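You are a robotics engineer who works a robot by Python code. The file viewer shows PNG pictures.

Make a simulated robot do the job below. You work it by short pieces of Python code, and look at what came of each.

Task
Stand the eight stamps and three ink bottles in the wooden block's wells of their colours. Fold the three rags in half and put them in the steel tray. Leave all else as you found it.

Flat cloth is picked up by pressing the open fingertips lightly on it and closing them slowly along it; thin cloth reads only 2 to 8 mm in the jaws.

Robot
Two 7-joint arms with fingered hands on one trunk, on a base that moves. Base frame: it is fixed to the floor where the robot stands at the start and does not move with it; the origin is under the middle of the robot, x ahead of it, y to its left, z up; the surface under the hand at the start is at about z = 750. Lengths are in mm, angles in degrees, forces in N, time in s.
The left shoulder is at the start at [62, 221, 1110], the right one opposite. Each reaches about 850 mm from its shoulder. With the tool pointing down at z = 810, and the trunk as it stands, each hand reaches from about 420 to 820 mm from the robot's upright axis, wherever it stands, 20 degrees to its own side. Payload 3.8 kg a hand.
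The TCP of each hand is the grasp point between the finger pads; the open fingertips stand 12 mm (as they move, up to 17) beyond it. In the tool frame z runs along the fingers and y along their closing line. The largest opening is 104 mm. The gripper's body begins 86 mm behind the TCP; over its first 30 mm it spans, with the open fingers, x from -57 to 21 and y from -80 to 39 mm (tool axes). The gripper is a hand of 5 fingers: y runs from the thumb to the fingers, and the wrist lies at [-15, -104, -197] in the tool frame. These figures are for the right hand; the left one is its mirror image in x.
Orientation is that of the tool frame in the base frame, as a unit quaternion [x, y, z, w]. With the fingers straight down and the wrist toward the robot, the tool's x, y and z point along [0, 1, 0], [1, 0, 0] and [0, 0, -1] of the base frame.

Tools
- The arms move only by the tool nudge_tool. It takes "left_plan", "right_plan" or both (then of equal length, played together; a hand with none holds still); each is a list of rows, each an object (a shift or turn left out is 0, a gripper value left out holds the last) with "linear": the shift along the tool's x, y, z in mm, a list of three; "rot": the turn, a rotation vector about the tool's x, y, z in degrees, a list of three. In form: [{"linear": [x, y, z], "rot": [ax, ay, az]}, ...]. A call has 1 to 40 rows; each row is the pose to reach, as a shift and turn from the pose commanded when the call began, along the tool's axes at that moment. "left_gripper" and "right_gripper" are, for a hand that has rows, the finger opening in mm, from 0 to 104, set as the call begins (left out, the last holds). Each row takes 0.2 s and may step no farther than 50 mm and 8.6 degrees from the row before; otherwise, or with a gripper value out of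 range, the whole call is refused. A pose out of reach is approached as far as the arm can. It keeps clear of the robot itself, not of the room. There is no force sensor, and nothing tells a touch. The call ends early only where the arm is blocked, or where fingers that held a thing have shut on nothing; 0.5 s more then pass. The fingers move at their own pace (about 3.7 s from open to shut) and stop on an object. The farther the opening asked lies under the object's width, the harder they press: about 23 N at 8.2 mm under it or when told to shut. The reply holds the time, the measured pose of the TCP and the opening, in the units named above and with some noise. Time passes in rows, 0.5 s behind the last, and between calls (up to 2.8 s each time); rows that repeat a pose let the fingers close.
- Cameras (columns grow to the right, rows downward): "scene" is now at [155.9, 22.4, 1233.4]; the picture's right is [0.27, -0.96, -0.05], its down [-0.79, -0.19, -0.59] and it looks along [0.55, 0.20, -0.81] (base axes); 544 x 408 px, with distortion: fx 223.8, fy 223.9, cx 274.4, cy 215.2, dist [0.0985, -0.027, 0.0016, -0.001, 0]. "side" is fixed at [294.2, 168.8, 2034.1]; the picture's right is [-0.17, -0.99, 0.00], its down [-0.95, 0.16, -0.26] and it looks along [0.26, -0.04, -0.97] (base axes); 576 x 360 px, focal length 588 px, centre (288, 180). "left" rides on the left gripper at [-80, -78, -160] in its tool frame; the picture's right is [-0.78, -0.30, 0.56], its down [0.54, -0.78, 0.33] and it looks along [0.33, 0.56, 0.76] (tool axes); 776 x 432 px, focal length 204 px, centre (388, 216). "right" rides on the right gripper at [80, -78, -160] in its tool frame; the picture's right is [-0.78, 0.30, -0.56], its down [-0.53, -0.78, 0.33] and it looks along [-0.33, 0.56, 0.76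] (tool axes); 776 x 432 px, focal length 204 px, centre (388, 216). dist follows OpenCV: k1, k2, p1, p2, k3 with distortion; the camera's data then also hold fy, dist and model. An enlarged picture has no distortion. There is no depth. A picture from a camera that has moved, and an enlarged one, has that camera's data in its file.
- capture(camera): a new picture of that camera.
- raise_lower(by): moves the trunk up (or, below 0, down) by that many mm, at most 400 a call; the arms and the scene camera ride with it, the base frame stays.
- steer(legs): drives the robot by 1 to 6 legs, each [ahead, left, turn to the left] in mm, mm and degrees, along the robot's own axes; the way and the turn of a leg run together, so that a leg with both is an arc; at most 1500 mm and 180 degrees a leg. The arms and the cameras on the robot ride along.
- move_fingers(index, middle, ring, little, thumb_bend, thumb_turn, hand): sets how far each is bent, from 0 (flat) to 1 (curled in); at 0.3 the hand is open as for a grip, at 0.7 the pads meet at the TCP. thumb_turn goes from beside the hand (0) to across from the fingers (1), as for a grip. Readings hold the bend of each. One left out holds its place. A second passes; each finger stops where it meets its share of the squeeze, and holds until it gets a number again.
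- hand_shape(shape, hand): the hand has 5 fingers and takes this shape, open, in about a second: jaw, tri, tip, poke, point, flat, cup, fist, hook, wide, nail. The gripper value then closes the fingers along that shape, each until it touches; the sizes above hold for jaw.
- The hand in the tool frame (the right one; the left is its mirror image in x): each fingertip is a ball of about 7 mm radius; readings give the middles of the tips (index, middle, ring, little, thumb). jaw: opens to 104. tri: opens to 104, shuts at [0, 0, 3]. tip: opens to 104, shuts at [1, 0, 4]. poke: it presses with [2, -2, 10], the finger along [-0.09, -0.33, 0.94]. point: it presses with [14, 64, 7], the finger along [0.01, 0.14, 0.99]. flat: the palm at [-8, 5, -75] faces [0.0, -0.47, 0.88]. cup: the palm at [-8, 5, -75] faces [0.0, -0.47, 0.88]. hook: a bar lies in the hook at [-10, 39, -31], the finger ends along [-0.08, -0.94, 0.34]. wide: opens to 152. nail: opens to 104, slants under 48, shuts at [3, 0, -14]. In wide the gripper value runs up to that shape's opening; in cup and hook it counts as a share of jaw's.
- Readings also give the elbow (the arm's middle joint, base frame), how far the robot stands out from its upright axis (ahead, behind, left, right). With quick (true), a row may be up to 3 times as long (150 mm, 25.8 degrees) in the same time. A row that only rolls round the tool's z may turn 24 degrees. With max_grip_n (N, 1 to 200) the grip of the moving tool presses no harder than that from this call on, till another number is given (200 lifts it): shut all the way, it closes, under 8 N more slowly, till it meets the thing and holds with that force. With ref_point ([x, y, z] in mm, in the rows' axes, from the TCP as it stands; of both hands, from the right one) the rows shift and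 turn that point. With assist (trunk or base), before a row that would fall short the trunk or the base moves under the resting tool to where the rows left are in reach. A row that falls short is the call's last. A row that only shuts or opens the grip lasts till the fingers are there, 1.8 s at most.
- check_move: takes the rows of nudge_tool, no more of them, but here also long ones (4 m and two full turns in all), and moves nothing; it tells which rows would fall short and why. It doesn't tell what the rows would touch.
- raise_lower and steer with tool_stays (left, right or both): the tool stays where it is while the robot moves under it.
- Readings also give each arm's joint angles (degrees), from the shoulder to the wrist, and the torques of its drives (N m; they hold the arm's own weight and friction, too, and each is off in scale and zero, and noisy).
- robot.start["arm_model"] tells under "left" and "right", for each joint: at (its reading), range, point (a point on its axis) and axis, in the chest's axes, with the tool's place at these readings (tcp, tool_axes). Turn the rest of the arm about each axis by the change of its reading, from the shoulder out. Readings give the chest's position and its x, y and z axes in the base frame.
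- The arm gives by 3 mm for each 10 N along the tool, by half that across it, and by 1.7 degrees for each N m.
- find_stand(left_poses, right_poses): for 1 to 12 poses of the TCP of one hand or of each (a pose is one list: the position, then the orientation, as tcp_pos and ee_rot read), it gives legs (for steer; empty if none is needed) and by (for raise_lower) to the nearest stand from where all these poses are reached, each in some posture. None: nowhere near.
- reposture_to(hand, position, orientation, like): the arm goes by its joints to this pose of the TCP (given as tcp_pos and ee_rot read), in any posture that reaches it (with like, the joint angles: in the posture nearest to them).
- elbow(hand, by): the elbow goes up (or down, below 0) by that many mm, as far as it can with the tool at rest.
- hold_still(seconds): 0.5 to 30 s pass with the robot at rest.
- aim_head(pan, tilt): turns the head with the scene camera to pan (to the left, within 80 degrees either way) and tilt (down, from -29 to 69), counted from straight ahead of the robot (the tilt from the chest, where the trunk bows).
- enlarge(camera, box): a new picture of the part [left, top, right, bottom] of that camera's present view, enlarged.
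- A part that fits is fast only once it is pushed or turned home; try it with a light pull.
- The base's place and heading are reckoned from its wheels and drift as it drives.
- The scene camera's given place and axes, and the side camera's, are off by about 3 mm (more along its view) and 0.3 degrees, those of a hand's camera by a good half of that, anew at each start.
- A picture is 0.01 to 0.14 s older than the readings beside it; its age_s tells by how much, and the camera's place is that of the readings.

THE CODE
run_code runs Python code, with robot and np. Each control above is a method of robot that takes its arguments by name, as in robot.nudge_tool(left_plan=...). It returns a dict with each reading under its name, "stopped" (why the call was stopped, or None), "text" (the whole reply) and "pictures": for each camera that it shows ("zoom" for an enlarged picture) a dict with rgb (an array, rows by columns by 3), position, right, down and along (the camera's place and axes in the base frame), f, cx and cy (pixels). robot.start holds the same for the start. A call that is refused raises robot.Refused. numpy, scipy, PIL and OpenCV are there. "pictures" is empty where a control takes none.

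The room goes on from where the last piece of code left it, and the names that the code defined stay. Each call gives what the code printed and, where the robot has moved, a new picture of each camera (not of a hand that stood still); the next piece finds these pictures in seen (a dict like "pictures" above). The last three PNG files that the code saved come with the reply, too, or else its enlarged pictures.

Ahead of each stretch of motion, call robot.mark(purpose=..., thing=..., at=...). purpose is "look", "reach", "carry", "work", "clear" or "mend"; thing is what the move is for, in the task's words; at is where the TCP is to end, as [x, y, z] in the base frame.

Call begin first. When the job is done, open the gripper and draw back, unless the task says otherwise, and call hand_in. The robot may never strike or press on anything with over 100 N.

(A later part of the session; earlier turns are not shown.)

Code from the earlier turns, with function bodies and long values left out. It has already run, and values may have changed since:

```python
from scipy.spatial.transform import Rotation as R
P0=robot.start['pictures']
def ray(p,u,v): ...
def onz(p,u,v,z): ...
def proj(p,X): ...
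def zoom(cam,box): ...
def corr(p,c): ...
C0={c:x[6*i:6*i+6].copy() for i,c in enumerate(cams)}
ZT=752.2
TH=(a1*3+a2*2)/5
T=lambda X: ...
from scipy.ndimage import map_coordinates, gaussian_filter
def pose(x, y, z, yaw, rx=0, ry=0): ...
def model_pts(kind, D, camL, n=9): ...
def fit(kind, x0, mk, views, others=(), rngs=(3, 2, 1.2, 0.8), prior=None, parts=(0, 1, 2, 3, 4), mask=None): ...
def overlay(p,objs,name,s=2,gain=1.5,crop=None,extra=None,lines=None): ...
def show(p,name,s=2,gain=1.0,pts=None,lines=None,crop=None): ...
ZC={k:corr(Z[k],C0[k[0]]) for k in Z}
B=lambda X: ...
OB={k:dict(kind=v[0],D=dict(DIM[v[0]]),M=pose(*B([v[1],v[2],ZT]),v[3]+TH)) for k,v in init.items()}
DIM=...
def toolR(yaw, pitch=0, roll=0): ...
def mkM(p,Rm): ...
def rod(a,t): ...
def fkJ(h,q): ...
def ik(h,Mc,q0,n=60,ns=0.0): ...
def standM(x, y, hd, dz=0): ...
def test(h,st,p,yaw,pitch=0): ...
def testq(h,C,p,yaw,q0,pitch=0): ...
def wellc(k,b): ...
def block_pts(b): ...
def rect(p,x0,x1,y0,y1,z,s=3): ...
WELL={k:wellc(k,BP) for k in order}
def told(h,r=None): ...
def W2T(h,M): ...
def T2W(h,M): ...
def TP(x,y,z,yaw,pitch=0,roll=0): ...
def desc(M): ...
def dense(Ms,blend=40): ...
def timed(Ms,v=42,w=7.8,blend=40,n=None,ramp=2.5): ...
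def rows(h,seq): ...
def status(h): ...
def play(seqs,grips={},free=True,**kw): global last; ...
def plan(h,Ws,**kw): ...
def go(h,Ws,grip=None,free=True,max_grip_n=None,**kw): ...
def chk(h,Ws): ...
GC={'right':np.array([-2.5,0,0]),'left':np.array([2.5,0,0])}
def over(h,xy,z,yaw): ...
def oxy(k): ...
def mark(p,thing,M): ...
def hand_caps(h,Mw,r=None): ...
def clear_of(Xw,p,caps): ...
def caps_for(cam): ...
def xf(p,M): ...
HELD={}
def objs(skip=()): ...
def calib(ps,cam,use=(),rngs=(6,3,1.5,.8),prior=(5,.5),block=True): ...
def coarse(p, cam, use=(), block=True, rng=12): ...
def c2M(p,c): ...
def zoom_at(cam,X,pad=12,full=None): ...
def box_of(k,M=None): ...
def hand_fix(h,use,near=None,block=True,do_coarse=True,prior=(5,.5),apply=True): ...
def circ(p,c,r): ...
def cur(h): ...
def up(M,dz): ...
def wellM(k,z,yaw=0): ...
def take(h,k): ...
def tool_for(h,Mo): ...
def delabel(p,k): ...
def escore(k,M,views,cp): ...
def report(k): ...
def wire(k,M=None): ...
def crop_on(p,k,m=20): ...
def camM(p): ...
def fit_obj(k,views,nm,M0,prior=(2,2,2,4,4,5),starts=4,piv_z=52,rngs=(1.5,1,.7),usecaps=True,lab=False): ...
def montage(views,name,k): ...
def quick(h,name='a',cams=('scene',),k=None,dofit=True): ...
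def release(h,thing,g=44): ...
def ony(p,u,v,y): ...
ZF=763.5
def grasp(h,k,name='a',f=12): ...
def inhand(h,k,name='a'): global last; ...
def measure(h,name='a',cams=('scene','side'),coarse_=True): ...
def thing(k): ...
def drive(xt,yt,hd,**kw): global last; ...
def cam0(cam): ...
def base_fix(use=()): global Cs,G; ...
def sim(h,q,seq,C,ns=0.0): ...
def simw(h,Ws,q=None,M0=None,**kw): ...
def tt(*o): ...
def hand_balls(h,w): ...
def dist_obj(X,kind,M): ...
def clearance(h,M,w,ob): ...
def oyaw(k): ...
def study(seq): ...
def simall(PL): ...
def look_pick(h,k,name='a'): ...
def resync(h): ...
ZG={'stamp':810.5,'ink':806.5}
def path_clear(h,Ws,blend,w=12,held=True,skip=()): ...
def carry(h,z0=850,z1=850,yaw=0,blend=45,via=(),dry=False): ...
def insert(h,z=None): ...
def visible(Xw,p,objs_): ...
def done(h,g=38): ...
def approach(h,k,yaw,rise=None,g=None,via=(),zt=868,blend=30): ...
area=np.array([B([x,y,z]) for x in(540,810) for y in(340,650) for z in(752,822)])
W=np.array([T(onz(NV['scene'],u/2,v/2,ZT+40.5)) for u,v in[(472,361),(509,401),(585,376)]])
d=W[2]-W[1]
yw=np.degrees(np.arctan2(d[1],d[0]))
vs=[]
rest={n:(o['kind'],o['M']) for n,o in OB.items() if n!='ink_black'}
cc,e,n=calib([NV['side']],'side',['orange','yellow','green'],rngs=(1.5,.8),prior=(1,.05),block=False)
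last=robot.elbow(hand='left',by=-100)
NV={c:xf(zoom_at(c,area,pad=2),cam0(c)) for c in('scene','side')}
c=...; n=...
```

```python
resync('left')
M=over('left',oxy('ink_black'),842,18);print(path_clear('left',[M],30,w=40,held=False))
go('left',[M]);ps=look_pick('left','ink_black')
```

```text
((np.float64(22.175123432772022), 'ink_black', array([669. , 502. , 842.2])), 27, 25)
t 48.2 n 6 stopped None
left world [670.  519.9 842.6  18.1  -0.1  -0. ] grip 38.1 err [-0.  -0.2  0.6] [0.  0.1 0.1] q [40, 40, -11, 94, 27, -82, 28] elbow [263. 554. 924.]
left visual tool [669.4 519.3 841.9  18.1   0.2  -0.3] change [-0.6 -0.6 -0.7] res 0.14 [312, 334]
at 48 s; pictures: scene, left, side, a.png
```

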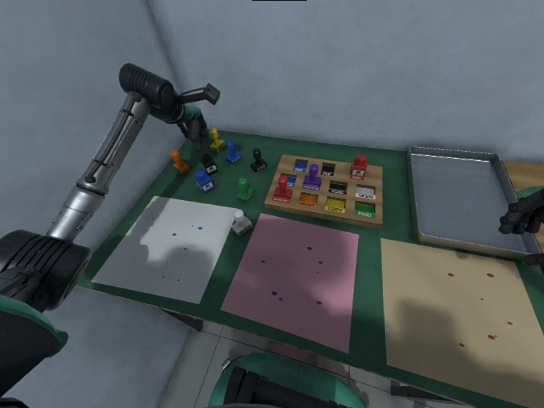

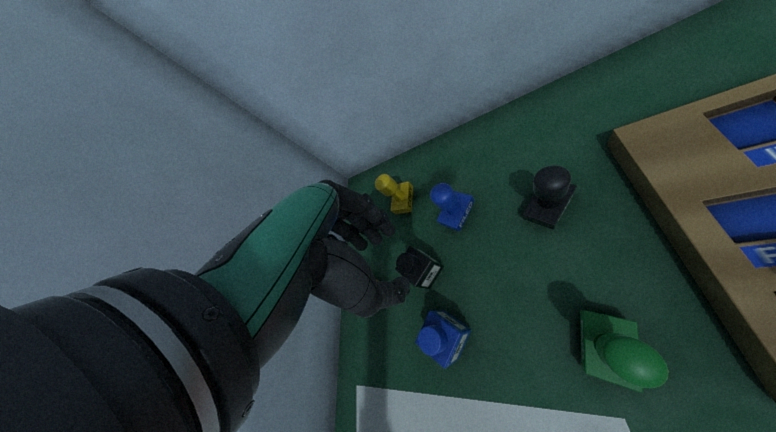

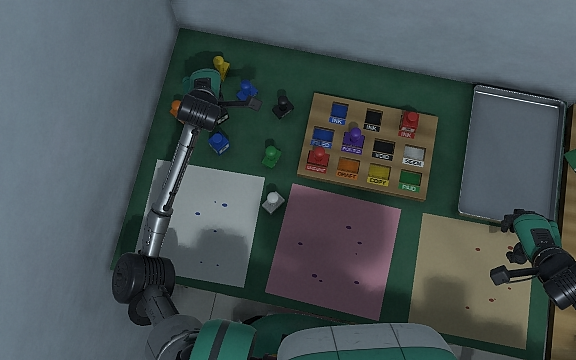

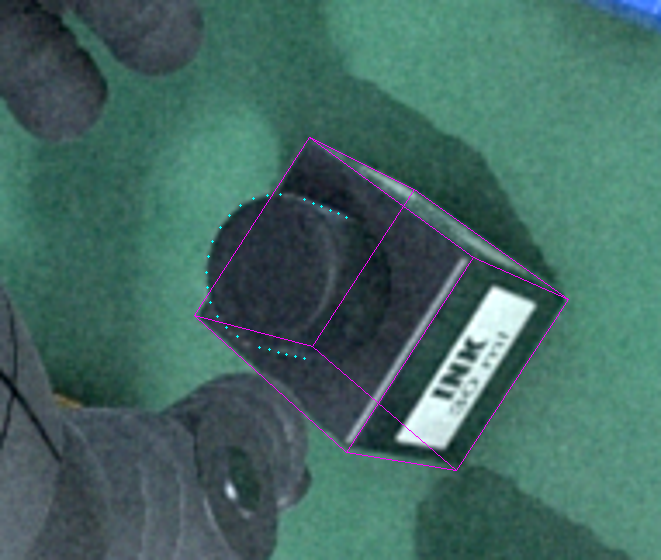

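```python
grasp('left','ink_black',name='b',f=14)
if 8<last['left_grip_width']<20 and carry('left',842,848,yaw=-90): vw=measure('left')
```

```text
t 49.4 n 4 stopped None
left world [670.3 519.5 806.5  18.1   0.    0.2] grip 38.1 err [ 0.1 -0.7  0. ] [ 0.2 -0.1  0. ] q [37, 39, -12, 92, 25, -78, 28] elbow [255. 550. 915.]
t 51.3 n 1 stopped None
left world [670.4 519.5 806.7  18.1   0.    0.2] grip 14.6 err [ 0.2 -0.8  0.2] [ 0.2 -0.1  0. ] q [37, 39, -12, 92, 25, -78, 28] elbow [255. 550. 915.]
[[-5.3, 12.8, 4.1], [11.8, 14.1, 4.2], [27.4, 7.5, 0.1], [43.6, 8.0, -12.2], [-0.3, -15.0, 3.0]]
scores [0.88, 0.88, 0.8, 0.77, 0.73] x [0.  1.3 0.  2.2 2.6 0.3] [38]
knob in tool [4.1 1.3 1.6]
clearance ((np.float64(22.51201629773948), 'black', array([692.5, 386.9, 898.7])), 27, 32)
  q [ 61.  10. -35.  72.  34. -70.   3.] maxerr 0.1 minmargin 26 elbow [366. 403. 942.] y range 403.0 553.0 zmin 917.0 wrist [ 643.  251. 1032.]
t 54.6 n 14 stopped None
left world [728.8 170.4 836.3 -28.9   1.9  -2.9] grip 13.6 err [-0.3 -0.6  0. ] [ 0.  -0.3  0.1] q [62, 11, -38, 72, 36, -69, 5] elbow [365. 411. 946.]
left visual tool [725.7 169.5 837.1 -28.7   1.7  -3.1] change [-3.1 -0.8  0.7] res 0.09 [107, 219]
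left visual tool [725.8 169.6 837.  -28.8   1.6  -3.1] change [ 0.  0. -0.] res 0.11 [105, 219]
side [-0.13 -0.52 -0.29  0.   -0.    0.06] 0.02 [154, 28]
scores [0.87, 0.87, 0.84, 0.54] x [ 3.8  1.  -2.  -0.9  3.3 -0.5] [35, 51, 4]
ink_black obj-well [-2.5 -1.1  6.8] yaw -90.2 tilt [2.7 2.1]
at 55 s; pictures: scene, left, side, b.png, a.png
```

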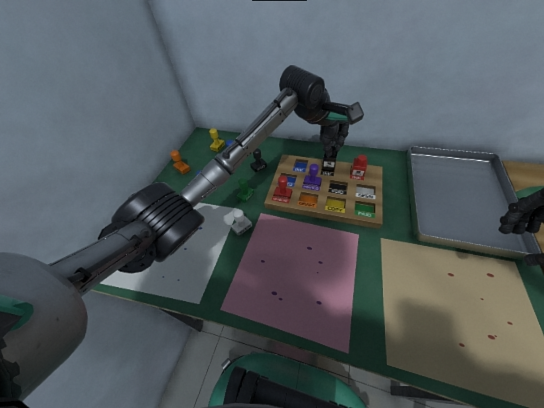

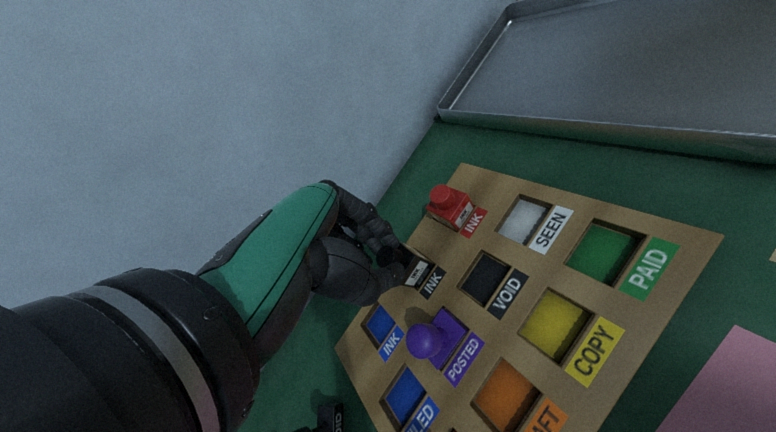

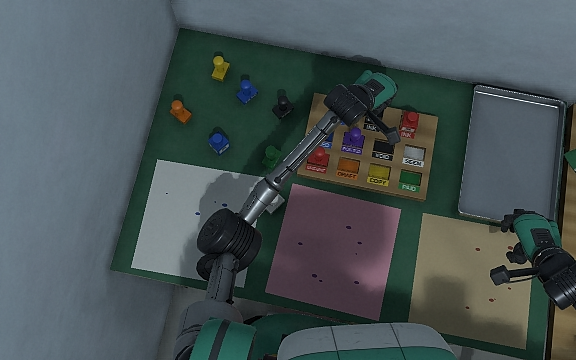

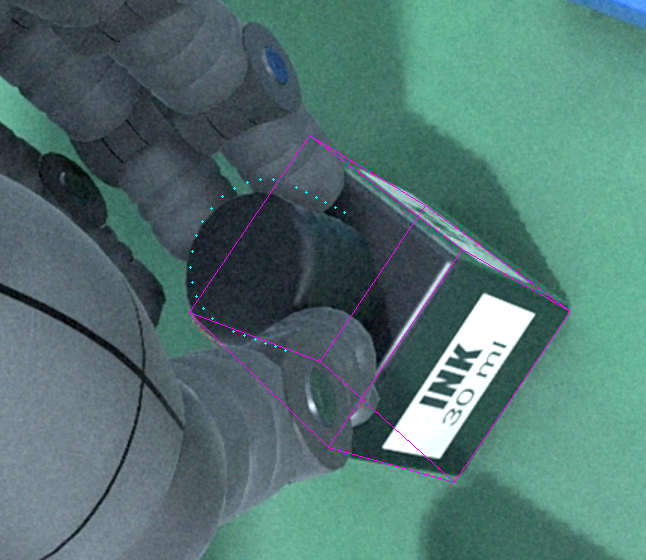

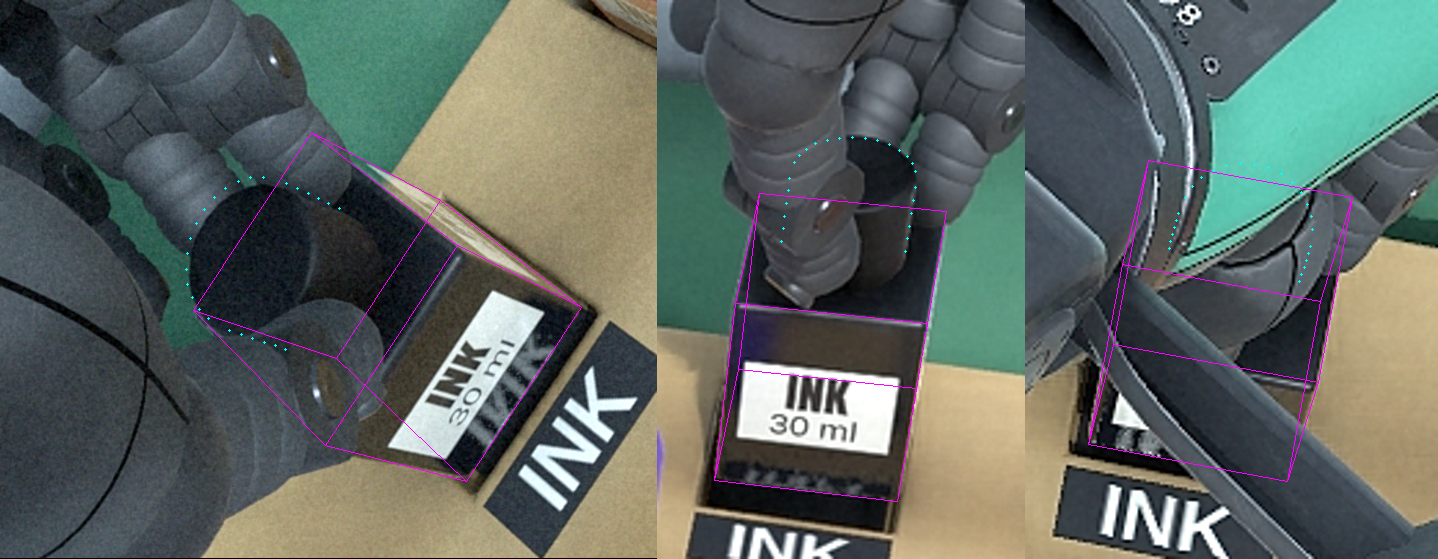

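```python
_mp=model_pts
def model_pts(kind,D,camL,n=9):
    P,Tn,I=_mp(kind,D,camL,n)
    if kind=='ink' and 'lw' in D:
        P=list(P);Tn=list(Tn);I=list(I);a=D['lw']/2;w=D['W']/2+.2
        for t in range(4):
            Rm=R.from_euler('z',90*t,degrees=True).as_matrix()
            nrm=Rm[:,0];v=camL-nrm*w;good=(v@nrm)/np.linalg.norm(v)>.12
            for A,Bb in(((w,-a,D['l0']),(w,a,D['l0'])),((w,-a,D['l1']),(w,a,D['l1'])),((w,-a,D['l0']),(w,-a,D['l1'])),((w,a,D['l0']),(w,a,D['l1']))):
                A=Rm@A;Bb=Rm@Bb
                for s in np.linspace(.12,.88,8): P.append(A+(Bb-A)*s if good else np.array([0,0,10.]));Tn.append((Bb-A)/np.linalg.norm(Bb-A));I.append(2)
        return np.array(P),np.array(Tn),np.array(I)
    return P,Tn,I
o=OB['ink_blue'];p=ZC['r_obj']
def on_face(p,u,v,M,t):
    n=M[:3,:3]@R.from_euler('z',90*t,degrees=True).as_matrix()[:,0];o_,d=ray(p,u,v);c=M[:3,3]+n*17;X=o_+d*((c-o_)@n)/(d@n);return (X-M[:3,3])@M[:3,:3]
for uv in[(476,233),(588,275),(586,334),(477,288)]: print(on_face(p,uv[0]/2,uv[1]/2,o['M'],3))
```

```text
[-13.58 -17.    28.88]
[ 13.94 -17.    30.43]
[ 14.06 -17.    10.97]
[-13.7  -17.    11.82]
at 55 s; pictures: none, as the robot has not moved
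```

```python
D0=dict(DIM['ink']);o=OB['ink_blue'];c=o['M'][:3,3].copy()
def mk(x):
    D=dict(D0);D.update(lw=x[3],l0=x[4],l1=x[5],W=x[6],L=x[6],H=x[7],r=x[8],z2=x[9],z1=x[9]-1.3);return pose(x[0],x[1],ZT,x[2]),D
x,e,n=fit('ink',[c[0],c[1],oyaw('ink_blue')+TH,27.3,11.3,29.7,33.6,40.5,10.9,58.6],mk,[ZC[n] for n in('s_b','c_obj','l_obj','r_obj')],[],rngs=(1.2,.8,.6))
print(x,e,n)
DIM['ink'].update(mk(x)[1])
k='ink_black';V=T2W('left',told('left'))
for nm,M0 in(('fit',OB[k]['M']),('upright in hand',V@mkM([4,-1.3,54.5],np.eye(3))@mkM([0,0,0],V[:3,:3].T@R.align_vectors([-V[:3,2]],[[0,0,1]])[0].as_matrix()@R.from_euler('z',TH-90,degrees=True).as_matrix()))):
    OB[k]['M']=fit_obj(k,vw,['left','scene','side'],M0,rngs=(1.5,1,.7),starts=5);report(k);print((np.linalg.inv(V)@OB[k]['M']@[0,0,53,1])[:3]);montage(vw,'a' if nm=='fit' else 'b',k)
```

```text
[740.14 252.6  -56.27  27.55  11.11  29.66  33.69  40.62  10.85  59.64] 0.10779685495382643 [123, 149, 148, 112]
scores [0.88, 0.88, 0.8, 0.8, 0.78] x [-2.3  1.1  1.  -1.1 -2.7  0.1] [71, 84, 3]
ink_black obj-well [-2.4 -1.   7.8] yaw -90.3 tilt [-0.2  2.2]
[6.51 0.54 2.55]
scores [0.88, 0.83, 0.68, 0.63, 0.59] x [ 3.1  0.2 -1.   1.4  0.9 -0.3] [71, 85, 4]
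ink_black obj-well [-2.4 -1.   7.8] yaw -90.2 tilt [-0.3  2.2]
[6.49 0.51 2.51]
at 55 s; pictures: a.png, b.png
```

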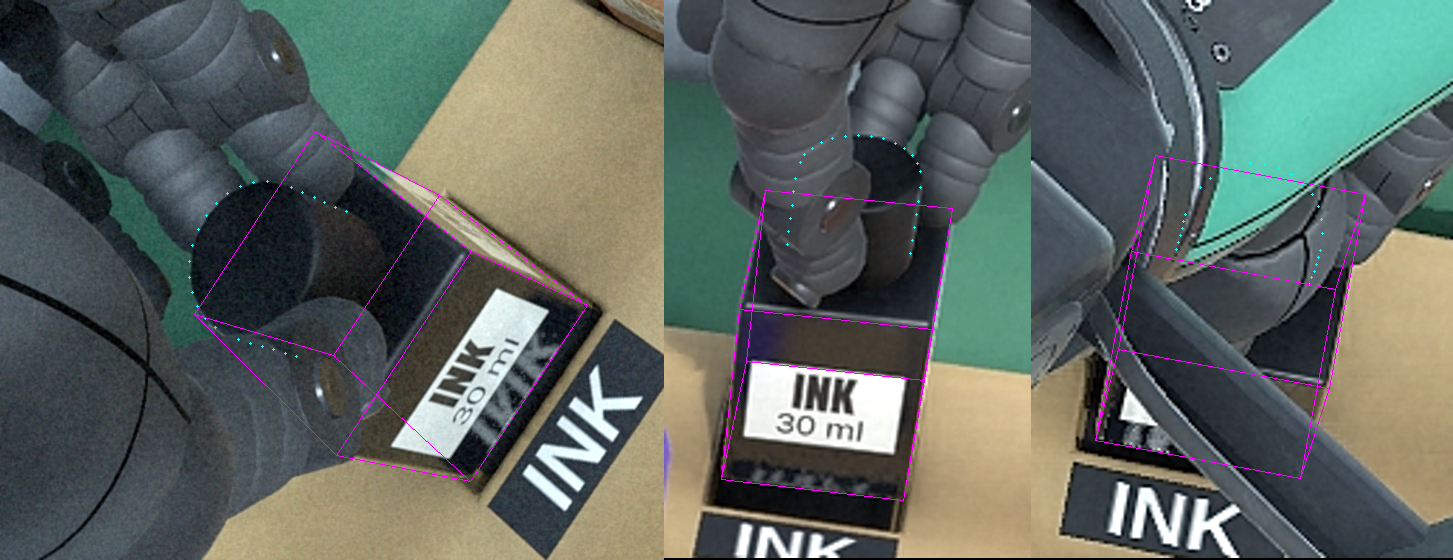

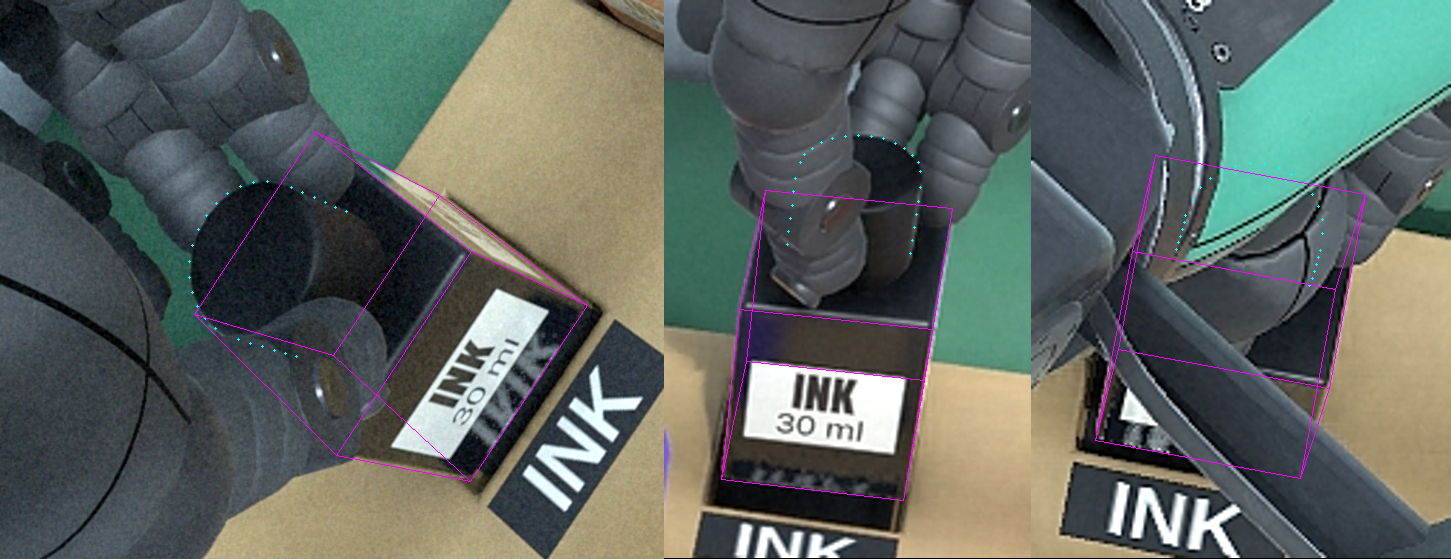

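```python
HELD['left'][1]=np.linalg.inv(V)@OB[k]['M']
def inhand(h,k,name='a'):
    c=robot.capture(camera=h); V=T2W(h,told(h))
    zz=xf(zoom_at(h,box_of(k),pad=10,full=c['pictures'][h]),cam0(h))
    OB[k]['M']=fit_obj(k,[zz],[h],OB[k]['M'],prior=(2,2,.02,.02,.02,4),piv_z=0,starts=5,rngs=(1.5,1,.7),flat=True)
    take(h,k); print('knob in tool',(HELD[h][1]@[0,0,53,1])[:3].round(1)); montage([zz],name,k)
def fit_obj(k,views,nm,M0,prior=(2,2,2,4,4,5),starts=4,piv_z=52,rngs=(1.5,1,.7),usecaps=True,flat=False):
    o=OB[k]; vs=views; piv=M0@[0,0,piv_z,1]; fm=np.array([1,1,0,0,0,1]) if flat else np.ones(6)
    def mk(x):
        x=x*fm; Rm=R.from_rotvec(np.radians(x[3:])).as_matrix(); return mkM(piv[:3]+x[:3]-Rm@piv[:3],Rm)@M0,o['D']
    cp={id(v):[(a,b,q-4) for a,b,q in caps_for(n)] if usecaps else [] for v,n in zip(vs,nm)}; rs=np.random.RandomState(0); res=[]
    for i in range(starts):
        x0=rs.randn(6)*np.minimum([.7,.7,.5,1,1,2],np.array(prior)/3)*(i>1)
        x,e,n=fit(o['kind'],x0,mk,vs,objs([k]),rngs=((2.5,) if i==1 else ())+tuple(rngs),prior=prior,mask=lambda X,p:clear_of(X,p,cp[id(p)]))
        res.append((escore(k,mk(x)[0],vs,cp),x*fm,e,n))
    res.sort(key=lambda a:-a[0]); print('scores',[round(float(a[0]),2) for a in res],'x',res[0][1].round(1),res[0][3])
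    return mk(res[0][1])[0]
insert('left')
vw=quick('left',cams=('scene','side'))
```

```text
t 56.0 n 5 stopped None
left world [728.4 168.6 818.8 -28.8   1.5  -1.1] grip 13.6 err [-0.3 -0.5 -0.1] [-0.2 -0.1 -0.2] q [62, 10, -39, 70, 34, -68, 5] elbow [365. 406. 945.]
left visual tool [728.3 168.7 818.7 -28.8   1.6  -1.1] change [-0.1  0.1 -0.1] res 0.11 [100, 210]
side [ 0.03 -0.24 -0.23 -0.01  0.01  0.06] 0.1 [142, 26]
scores [0.91, 0.91, 0.91, 0.91] x [ 0.9 -0.5 -1.1  0.5  2.8 -0.7] [40, 53, 0]
ink_black obj-well [ -1.5  -0.5 -11.4] yaw -90.9 tilt [2.6 0.7]
at 56 s; pictures: scene, left, side, a.png
```

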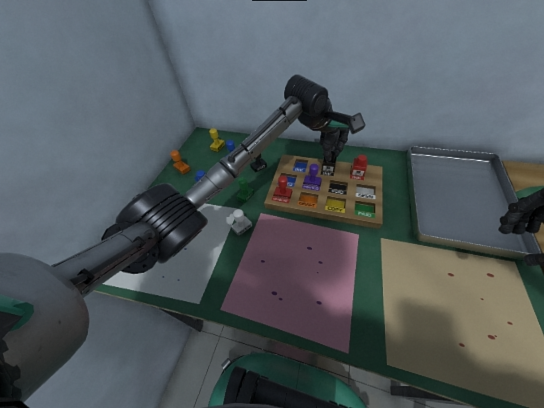

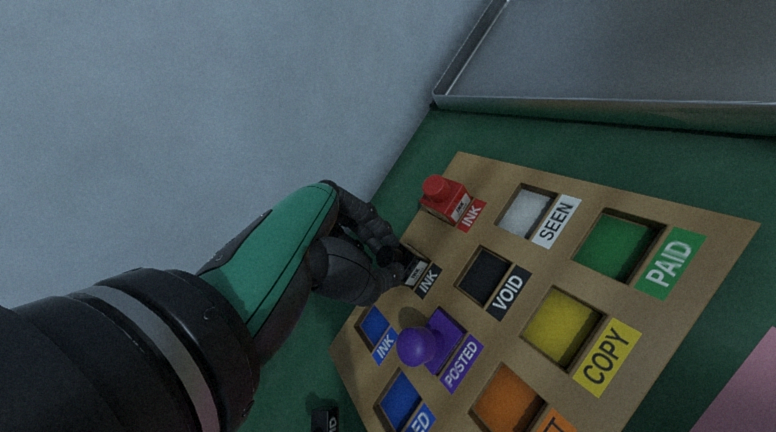

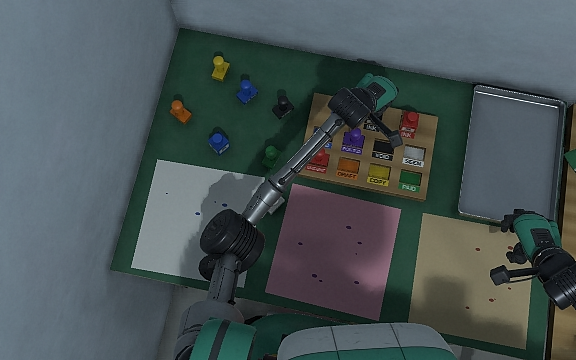

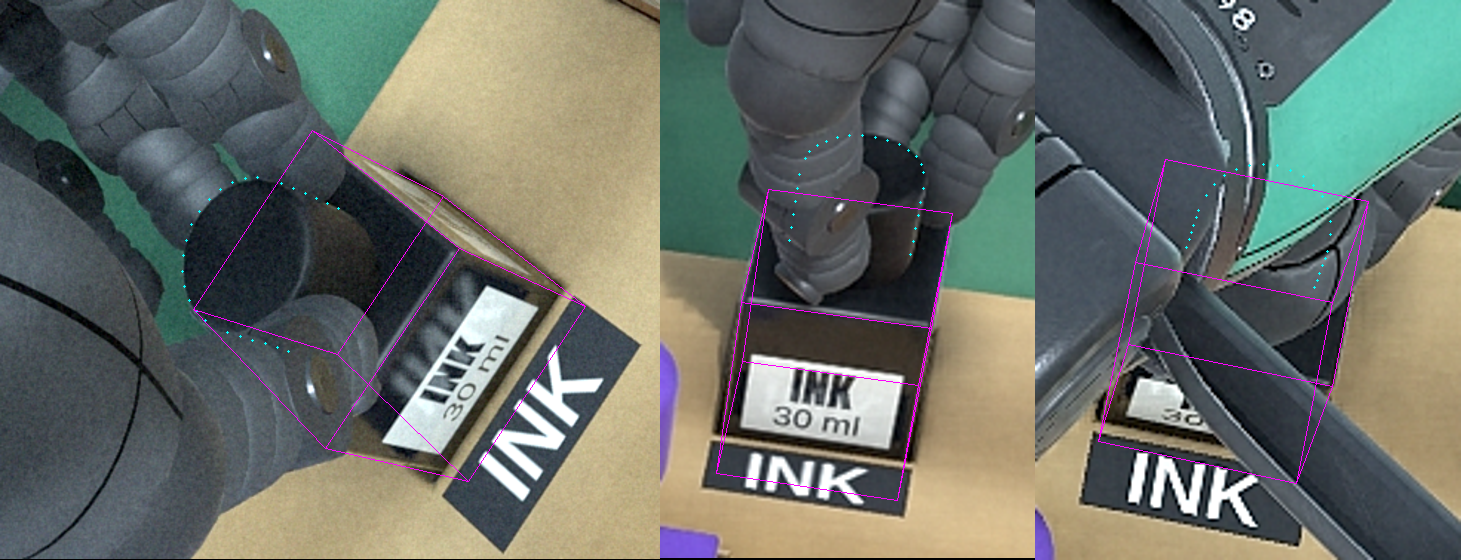

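```python
kp=done('left',40)
if approach('left','ink_blue',10,rise=55): ps=look_pick('left','ink_blue')
vw=quick(None,name='b',cams=('scene','side'),k=kp);OB[kp]['M']=wellM(kp,ZF)
```

```text
t 57.4 n 1 stopped None
left world [728.3 168.6 819.1 -28.8   1.6  -1.1] grip 38.1 err [-0.3 -0.6  0.3] [-0.2 -0.1 -0.2] q [62, 10, -39, 70, 34, -68, 5] elbow [366. 406. 945.]
clearance ((np.float64(5.727466936550137), 'ink_black', array([728.3, 169.3, 818.9])), 6, 24)
  q [ 22.  49.  -7. 109.  34. -75.  30.] maxerr 0.1 minmargin 30 elbow [194. 591. 925.] y range 404.0 595.0 zmin 925.0 wrist [ 501.  504. 1008.]
t 60.3 n 13 stopped None
left world [598.9 501.  842.1  10.    0.3  -0.1] grip 38.4 err [-0.1 -0.4  0.1] [-0.2 -0.2  0. ] q [25, 50, -5, 111, 37, -80, 29] elbow [201. 595. 932.]
left visual tool [601.2 501.6 842.2  10.    0.1   0.2] change [2.3 0.5 0.1] res 0.08 [194, 188]
scores [0.87, 0.87, 0.87, 0.87] x [ 0.3 -0.1 -1.2  0.4  1.3 -0.6] [86, 89]
ink_black obj-well [ -0.9  -0.  -11.2] yaw -90.6 tilt [1.3 0.1]
at 60 s; pictures: scene, left, side, a.png, b.png
```

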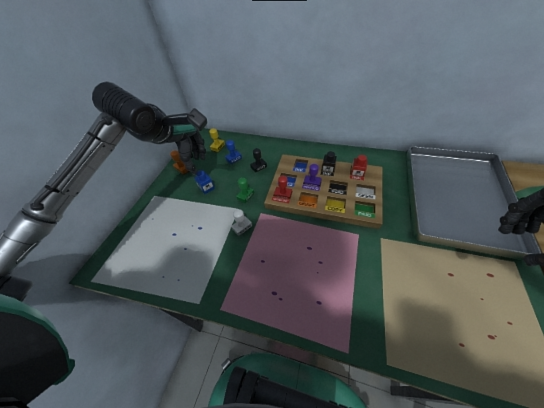

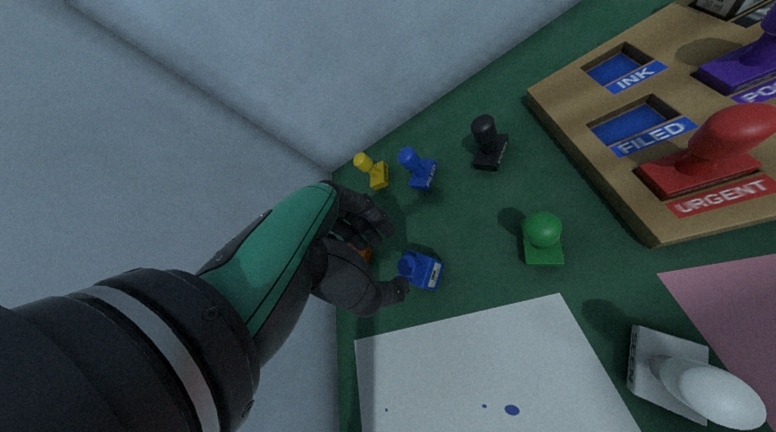

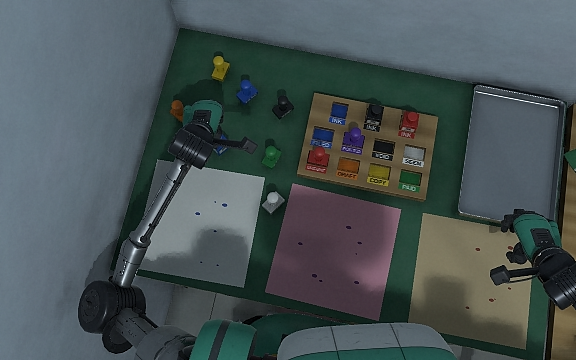

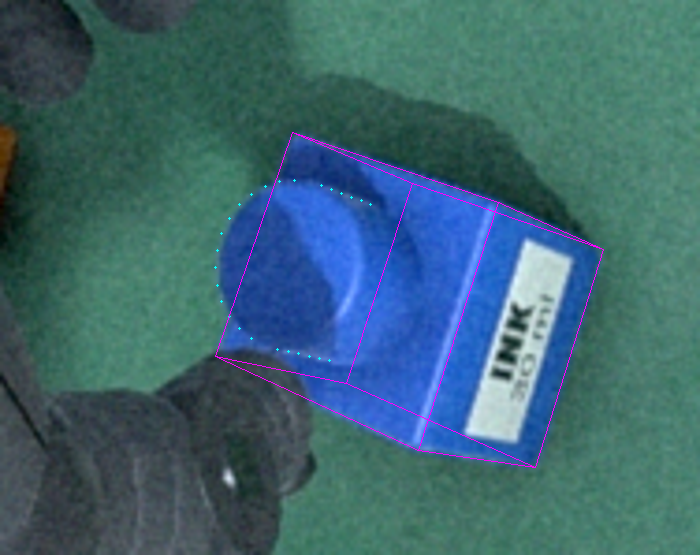

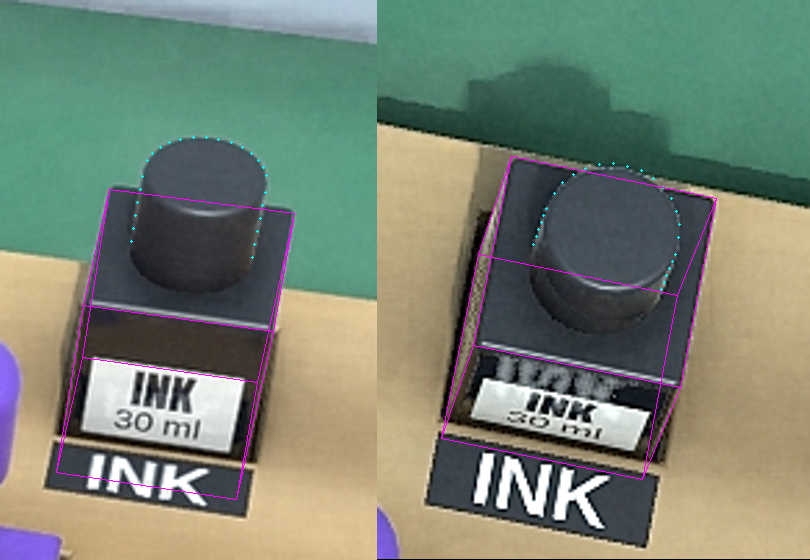

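```python
GC['left']=np.array([4.0,-0.7,0])
grasp('left','ink_blue',name='b',f=14)
if 8<last['left_grip_width']<20 and carry('left',842,845,yaw=-90): vw=measure('left')
```

```text
t 61.5 n 4 stopped None
left world [598.7 501.7 806.1  10.   -0.    0.2] grip 38.4 err [ 0.2  0.4 -0.4] [ 0.2 -0.1 -0. ] q [21, 49, -6, 110, 34, -75, 29] elbow [188. 591. 923.]
t 63.3 n 1 stopped None
left world [598.6 501.8 806.7  10.   -0.    0.2] grip 12.2 err [0.2 0.5 0.2] [ 0.2 -0.1 -0. ] q [21, 49, -6, 110, 34, -75, 29] elbow [188. 591. 923.]
[[-6.1, 11.4, 5.4], [11.1, 13.4, 3.8], [27.1, 5.9, 0.2], [43.0, 8.0, -12.2], [0.0, -17.0, 3.3]]
scores [0.86, 0.86, 0.86, 0.86, 0.57] x [-0.3  0.9 -0.   0.   0.  -1.5] [65]
knob in tool [ 4.3 -1.3  1.5]
clearance ((np.float64(28.23938321977314), 'black', array([682.9, 340.1, 898.4])), 53, 34)
  q [ 64.  19. -34.  68.  52. -72. -20.] maxerr 0.1 minmargin 28 elbow [367. 449. 960.] y range 449.0 596.0 zmin 924.0 wrist [ 668.  339. 1037.]
t 66.6 n 13 stopped None
left world [729.9 250.1 835.3 -43.3   0.2   0.3] grip 10.5 err [-0.   0.2 -0.8] [ 0.2 -0.1 -0. ] q [63, 18, -33, 68, 51, -72, -20] elbow [364. 449. 958.]
left visual tool [727.2 249.9 834.7 -43.4   0.2  -0.2] change [-2.7 -0.2 -0.6] res 0.1 [76, 258]
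left visual tool [727.3 249.9 834.7 -43.4   0.2  -0.2] change [ 0.  0. -0.] res 0.1 [75, 258]
scores [0.92, 0.92, 0.92, 0.92] x [ 1.   0.3 -0.7  2.2 -0.3  2.2] [62, 80, 16]
ink_blue obj-well [-2.5  2.3  5.9] yaw -87.8 tilt [ 0.6 -1.8]
at 67 s; pictures: scene, left, side, b.png, a.png
```

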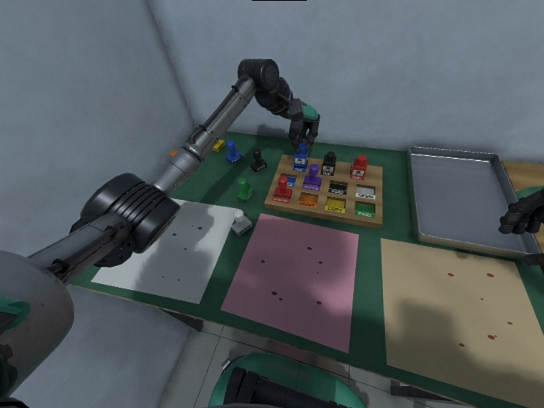

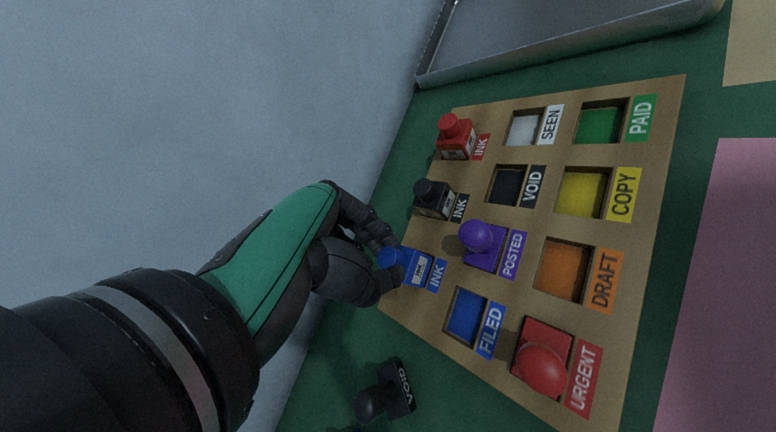

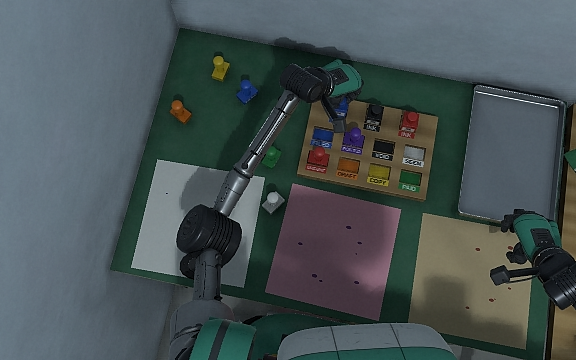

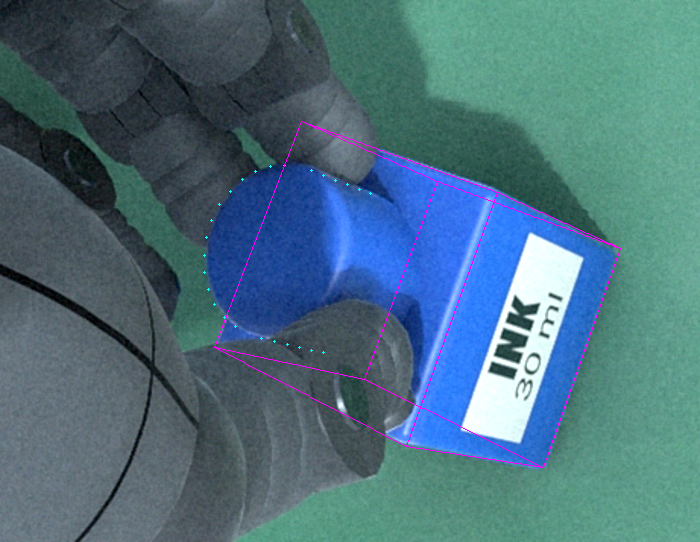

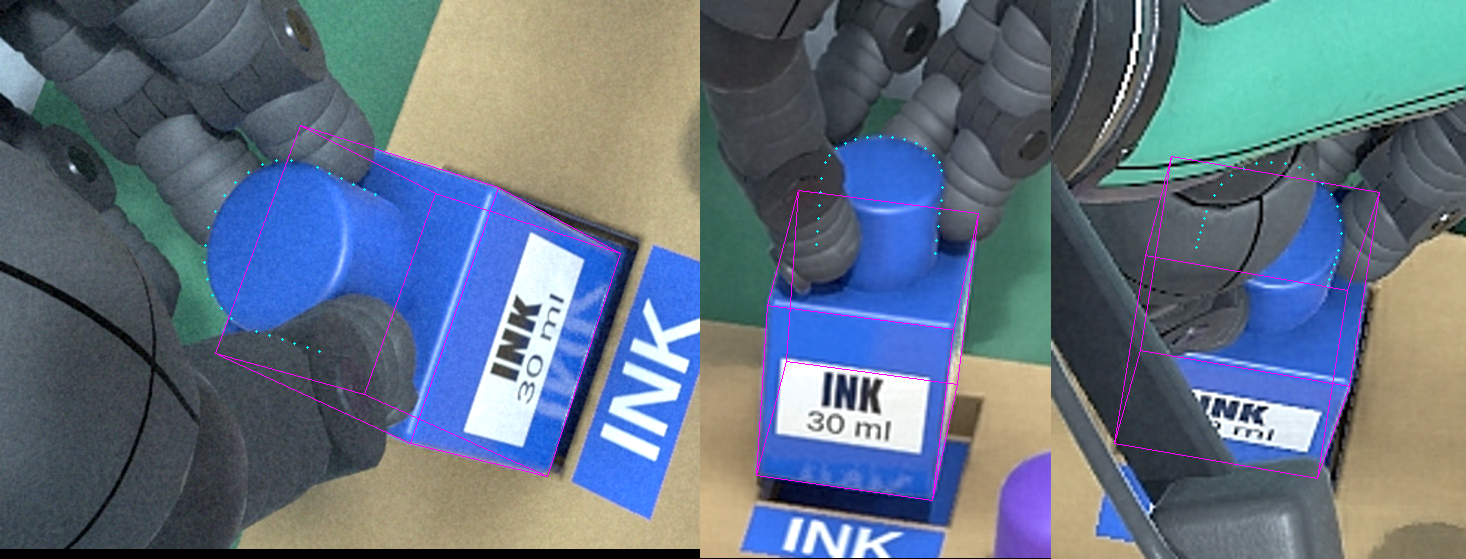

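```python
insert('left')
vw=quick('left',cams=('scene',))
for yaw in (12,25,35):
    M=over('left',oxy('orange'),ZG['stamp'],yaw);print(yaw,end='');q=simw('left',[up(cur('left'),50),up(M,58),M]);Bm=over('left',WELL['orange'],822,yaw+27);simw('left',[up(M,90),up(Bm,80),Bm],q,M)
```

```text
t 68.0 n 5 stopped None
left world [729.7 250.1 819.  -45.3   0.7  -1.7] grip 10.5 err [ 0.8  0.6 -0.6] [ 0.3 -0.2  0.2] q [62, 18, -32, 66, 53, -70, -25] elbow [362. 448. 954.]
left visual tool [729.4 250.  819.1 -45.3   0.7  -1.7] change [-0.2 -0.1  0.1] res 0.09 [73, 257]
scores [0.94, 0.93, 0.93, 0.88] x [-0.3  0.2  0.4 -0.2 -0.4  0.3] [51, 61]
ink_blue obj-well [ 0.5  1.  -9.4] yaw -89.4 tilt [-0.5 -0.4]
12  q [ 35.  50.  -9.  85.  42. -69.  14.] maxerr 0.1 minmargin 38 elbow [235. 593. 948.] y range 447.0 597.0 zmin 948.0 wrist [ 558.  605. 1013.]
  q [  70.   20.  -69.   95.   25. -109.   96.] maxerr 0.1 minmargin 0 elbow [378. 446. 976.] y range 445.0 600.0 zmin 934.0 wrist [ 529.  157. 1025.]
25  q [ 37.  48. -11.  86.  32. -73.  30.] maxerr 0.1 minmargin 35 elbow [241. 587. 944.] y range 447.0 590.0 zmin 944.0 wrist [ 563.  582. 1013.]
  q [  83.   19.  -83.   88.   40. -109.  115.] maxerr 0.1 minmargin 0 elbow [ 401.  436. 1027.] y range 436.0 593.0 zmin 936.0 wrist [ 545.  139. 1025.]
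35  q [ 38.  47. -12.  86.  25. -78.  40.] maxerr 0.1 minmargin 31 elbow [250. 579. 941.] y range 447.0 583.0 zmin 941.0 wrist [ 571.  565. 1013.]
  q [  90.   16.  -90.   83.   51. -110.  126.] maxerr 0.1 minmargin 0 elbow [ 411.  421. 1054.] y range 421.0 585.0 zmin 939.0 wrist [ 559.  128. 1025.]
at 68 s; pictures: scene, left, side, a.png
```

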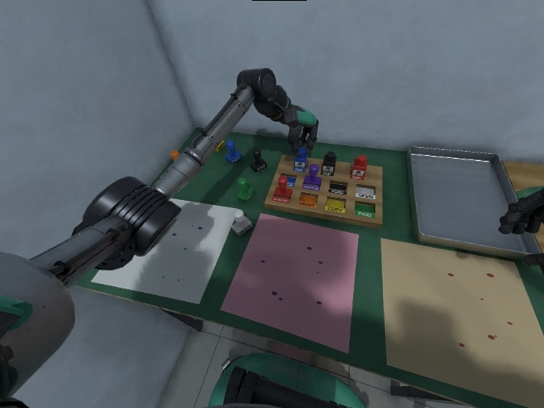

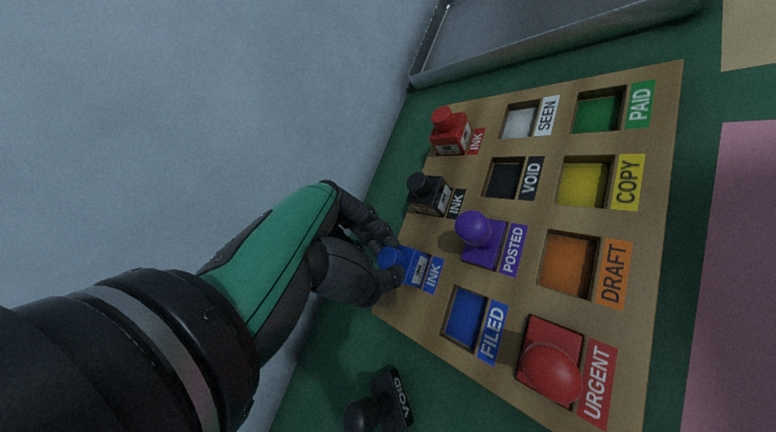

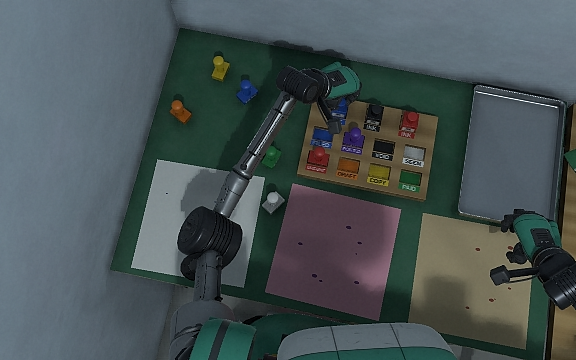

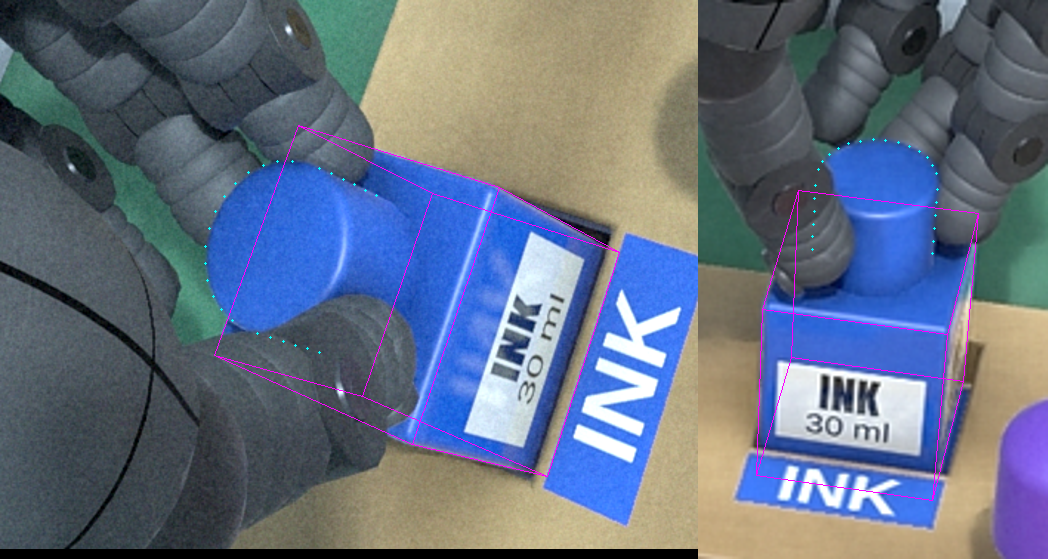

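```python
vsx={'l0':corr(P0['left'],C0['l']),'c0':corr(P0['scene'],C0['c']),'s':corr(P0['side'],C0['s']),'c1':xf(robot.capture(camera='scene')['pictures']['scene'],cam0('scene')),'lb':xf(seen['left'],cam0('left'))}
for n,p in vsx.items():
    g=gaussian_filter(p['rgb'].astype(float).mean(2),.8);out=[]
    for x in(865,875,885):
        ys=np.arange(650,730,1.);sc=[]
        for y in ys:
            X=np.array([B([x,y,z]) for z in np.arange(790,900,2.)]);uv=proj(p,X)-.5;ok=(uv[:,1]>1)&(uv[:,0]>1)&(uv[:,0]<g.shape[1]-2)&(uv[:,1]<g.shape[0]-2)
            sc.append(map_coordinates(g,[uv[ok,1],uv[ok,0]],order=1).mean() if ok.sum()>3 else 999)
        out.append((x,ys[np.argmin(sc)]))
    print(n,T(p['position']).round(),out)
zc=xf(zoom('scene',[150,70,240,160]),cam0('scene'));show(zc,'a.png',2,1.5,lines=[np.array([B([870,y,752]),B([870,y,900])]) for y in(672,690)]+[np.array([B([600,672,752]),B([870,672,752]),B([870,500,752])])])
```

```text
l0 [ 219.  317. 1052.] [(865, np.float64(675.0)), (875, np.float64(681.0)), (885, np.float64(686.0))]
c0 [ 138.   79. 1231.] [(865, np.float64(673.0)), (875, np.float64(681.0)), (885, np.float64(689.0))]
s [ 212.  265. 2035.] [(865, np.float64(673.0)), (875, np.float64(679.0)), (885, np.float64(685.0))]
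c1 [ 219.  173. 1229.] [(865, np.float64(673.0)), (875, np.float64(681.0)), (885, np.float64(688.0))]
lb [617. 254. 977.] [(865, np.float64(650.0)), (875, np.float64(650.0)), (885, np.float64(650.0))]
at 68 s; pictures: a.png
```

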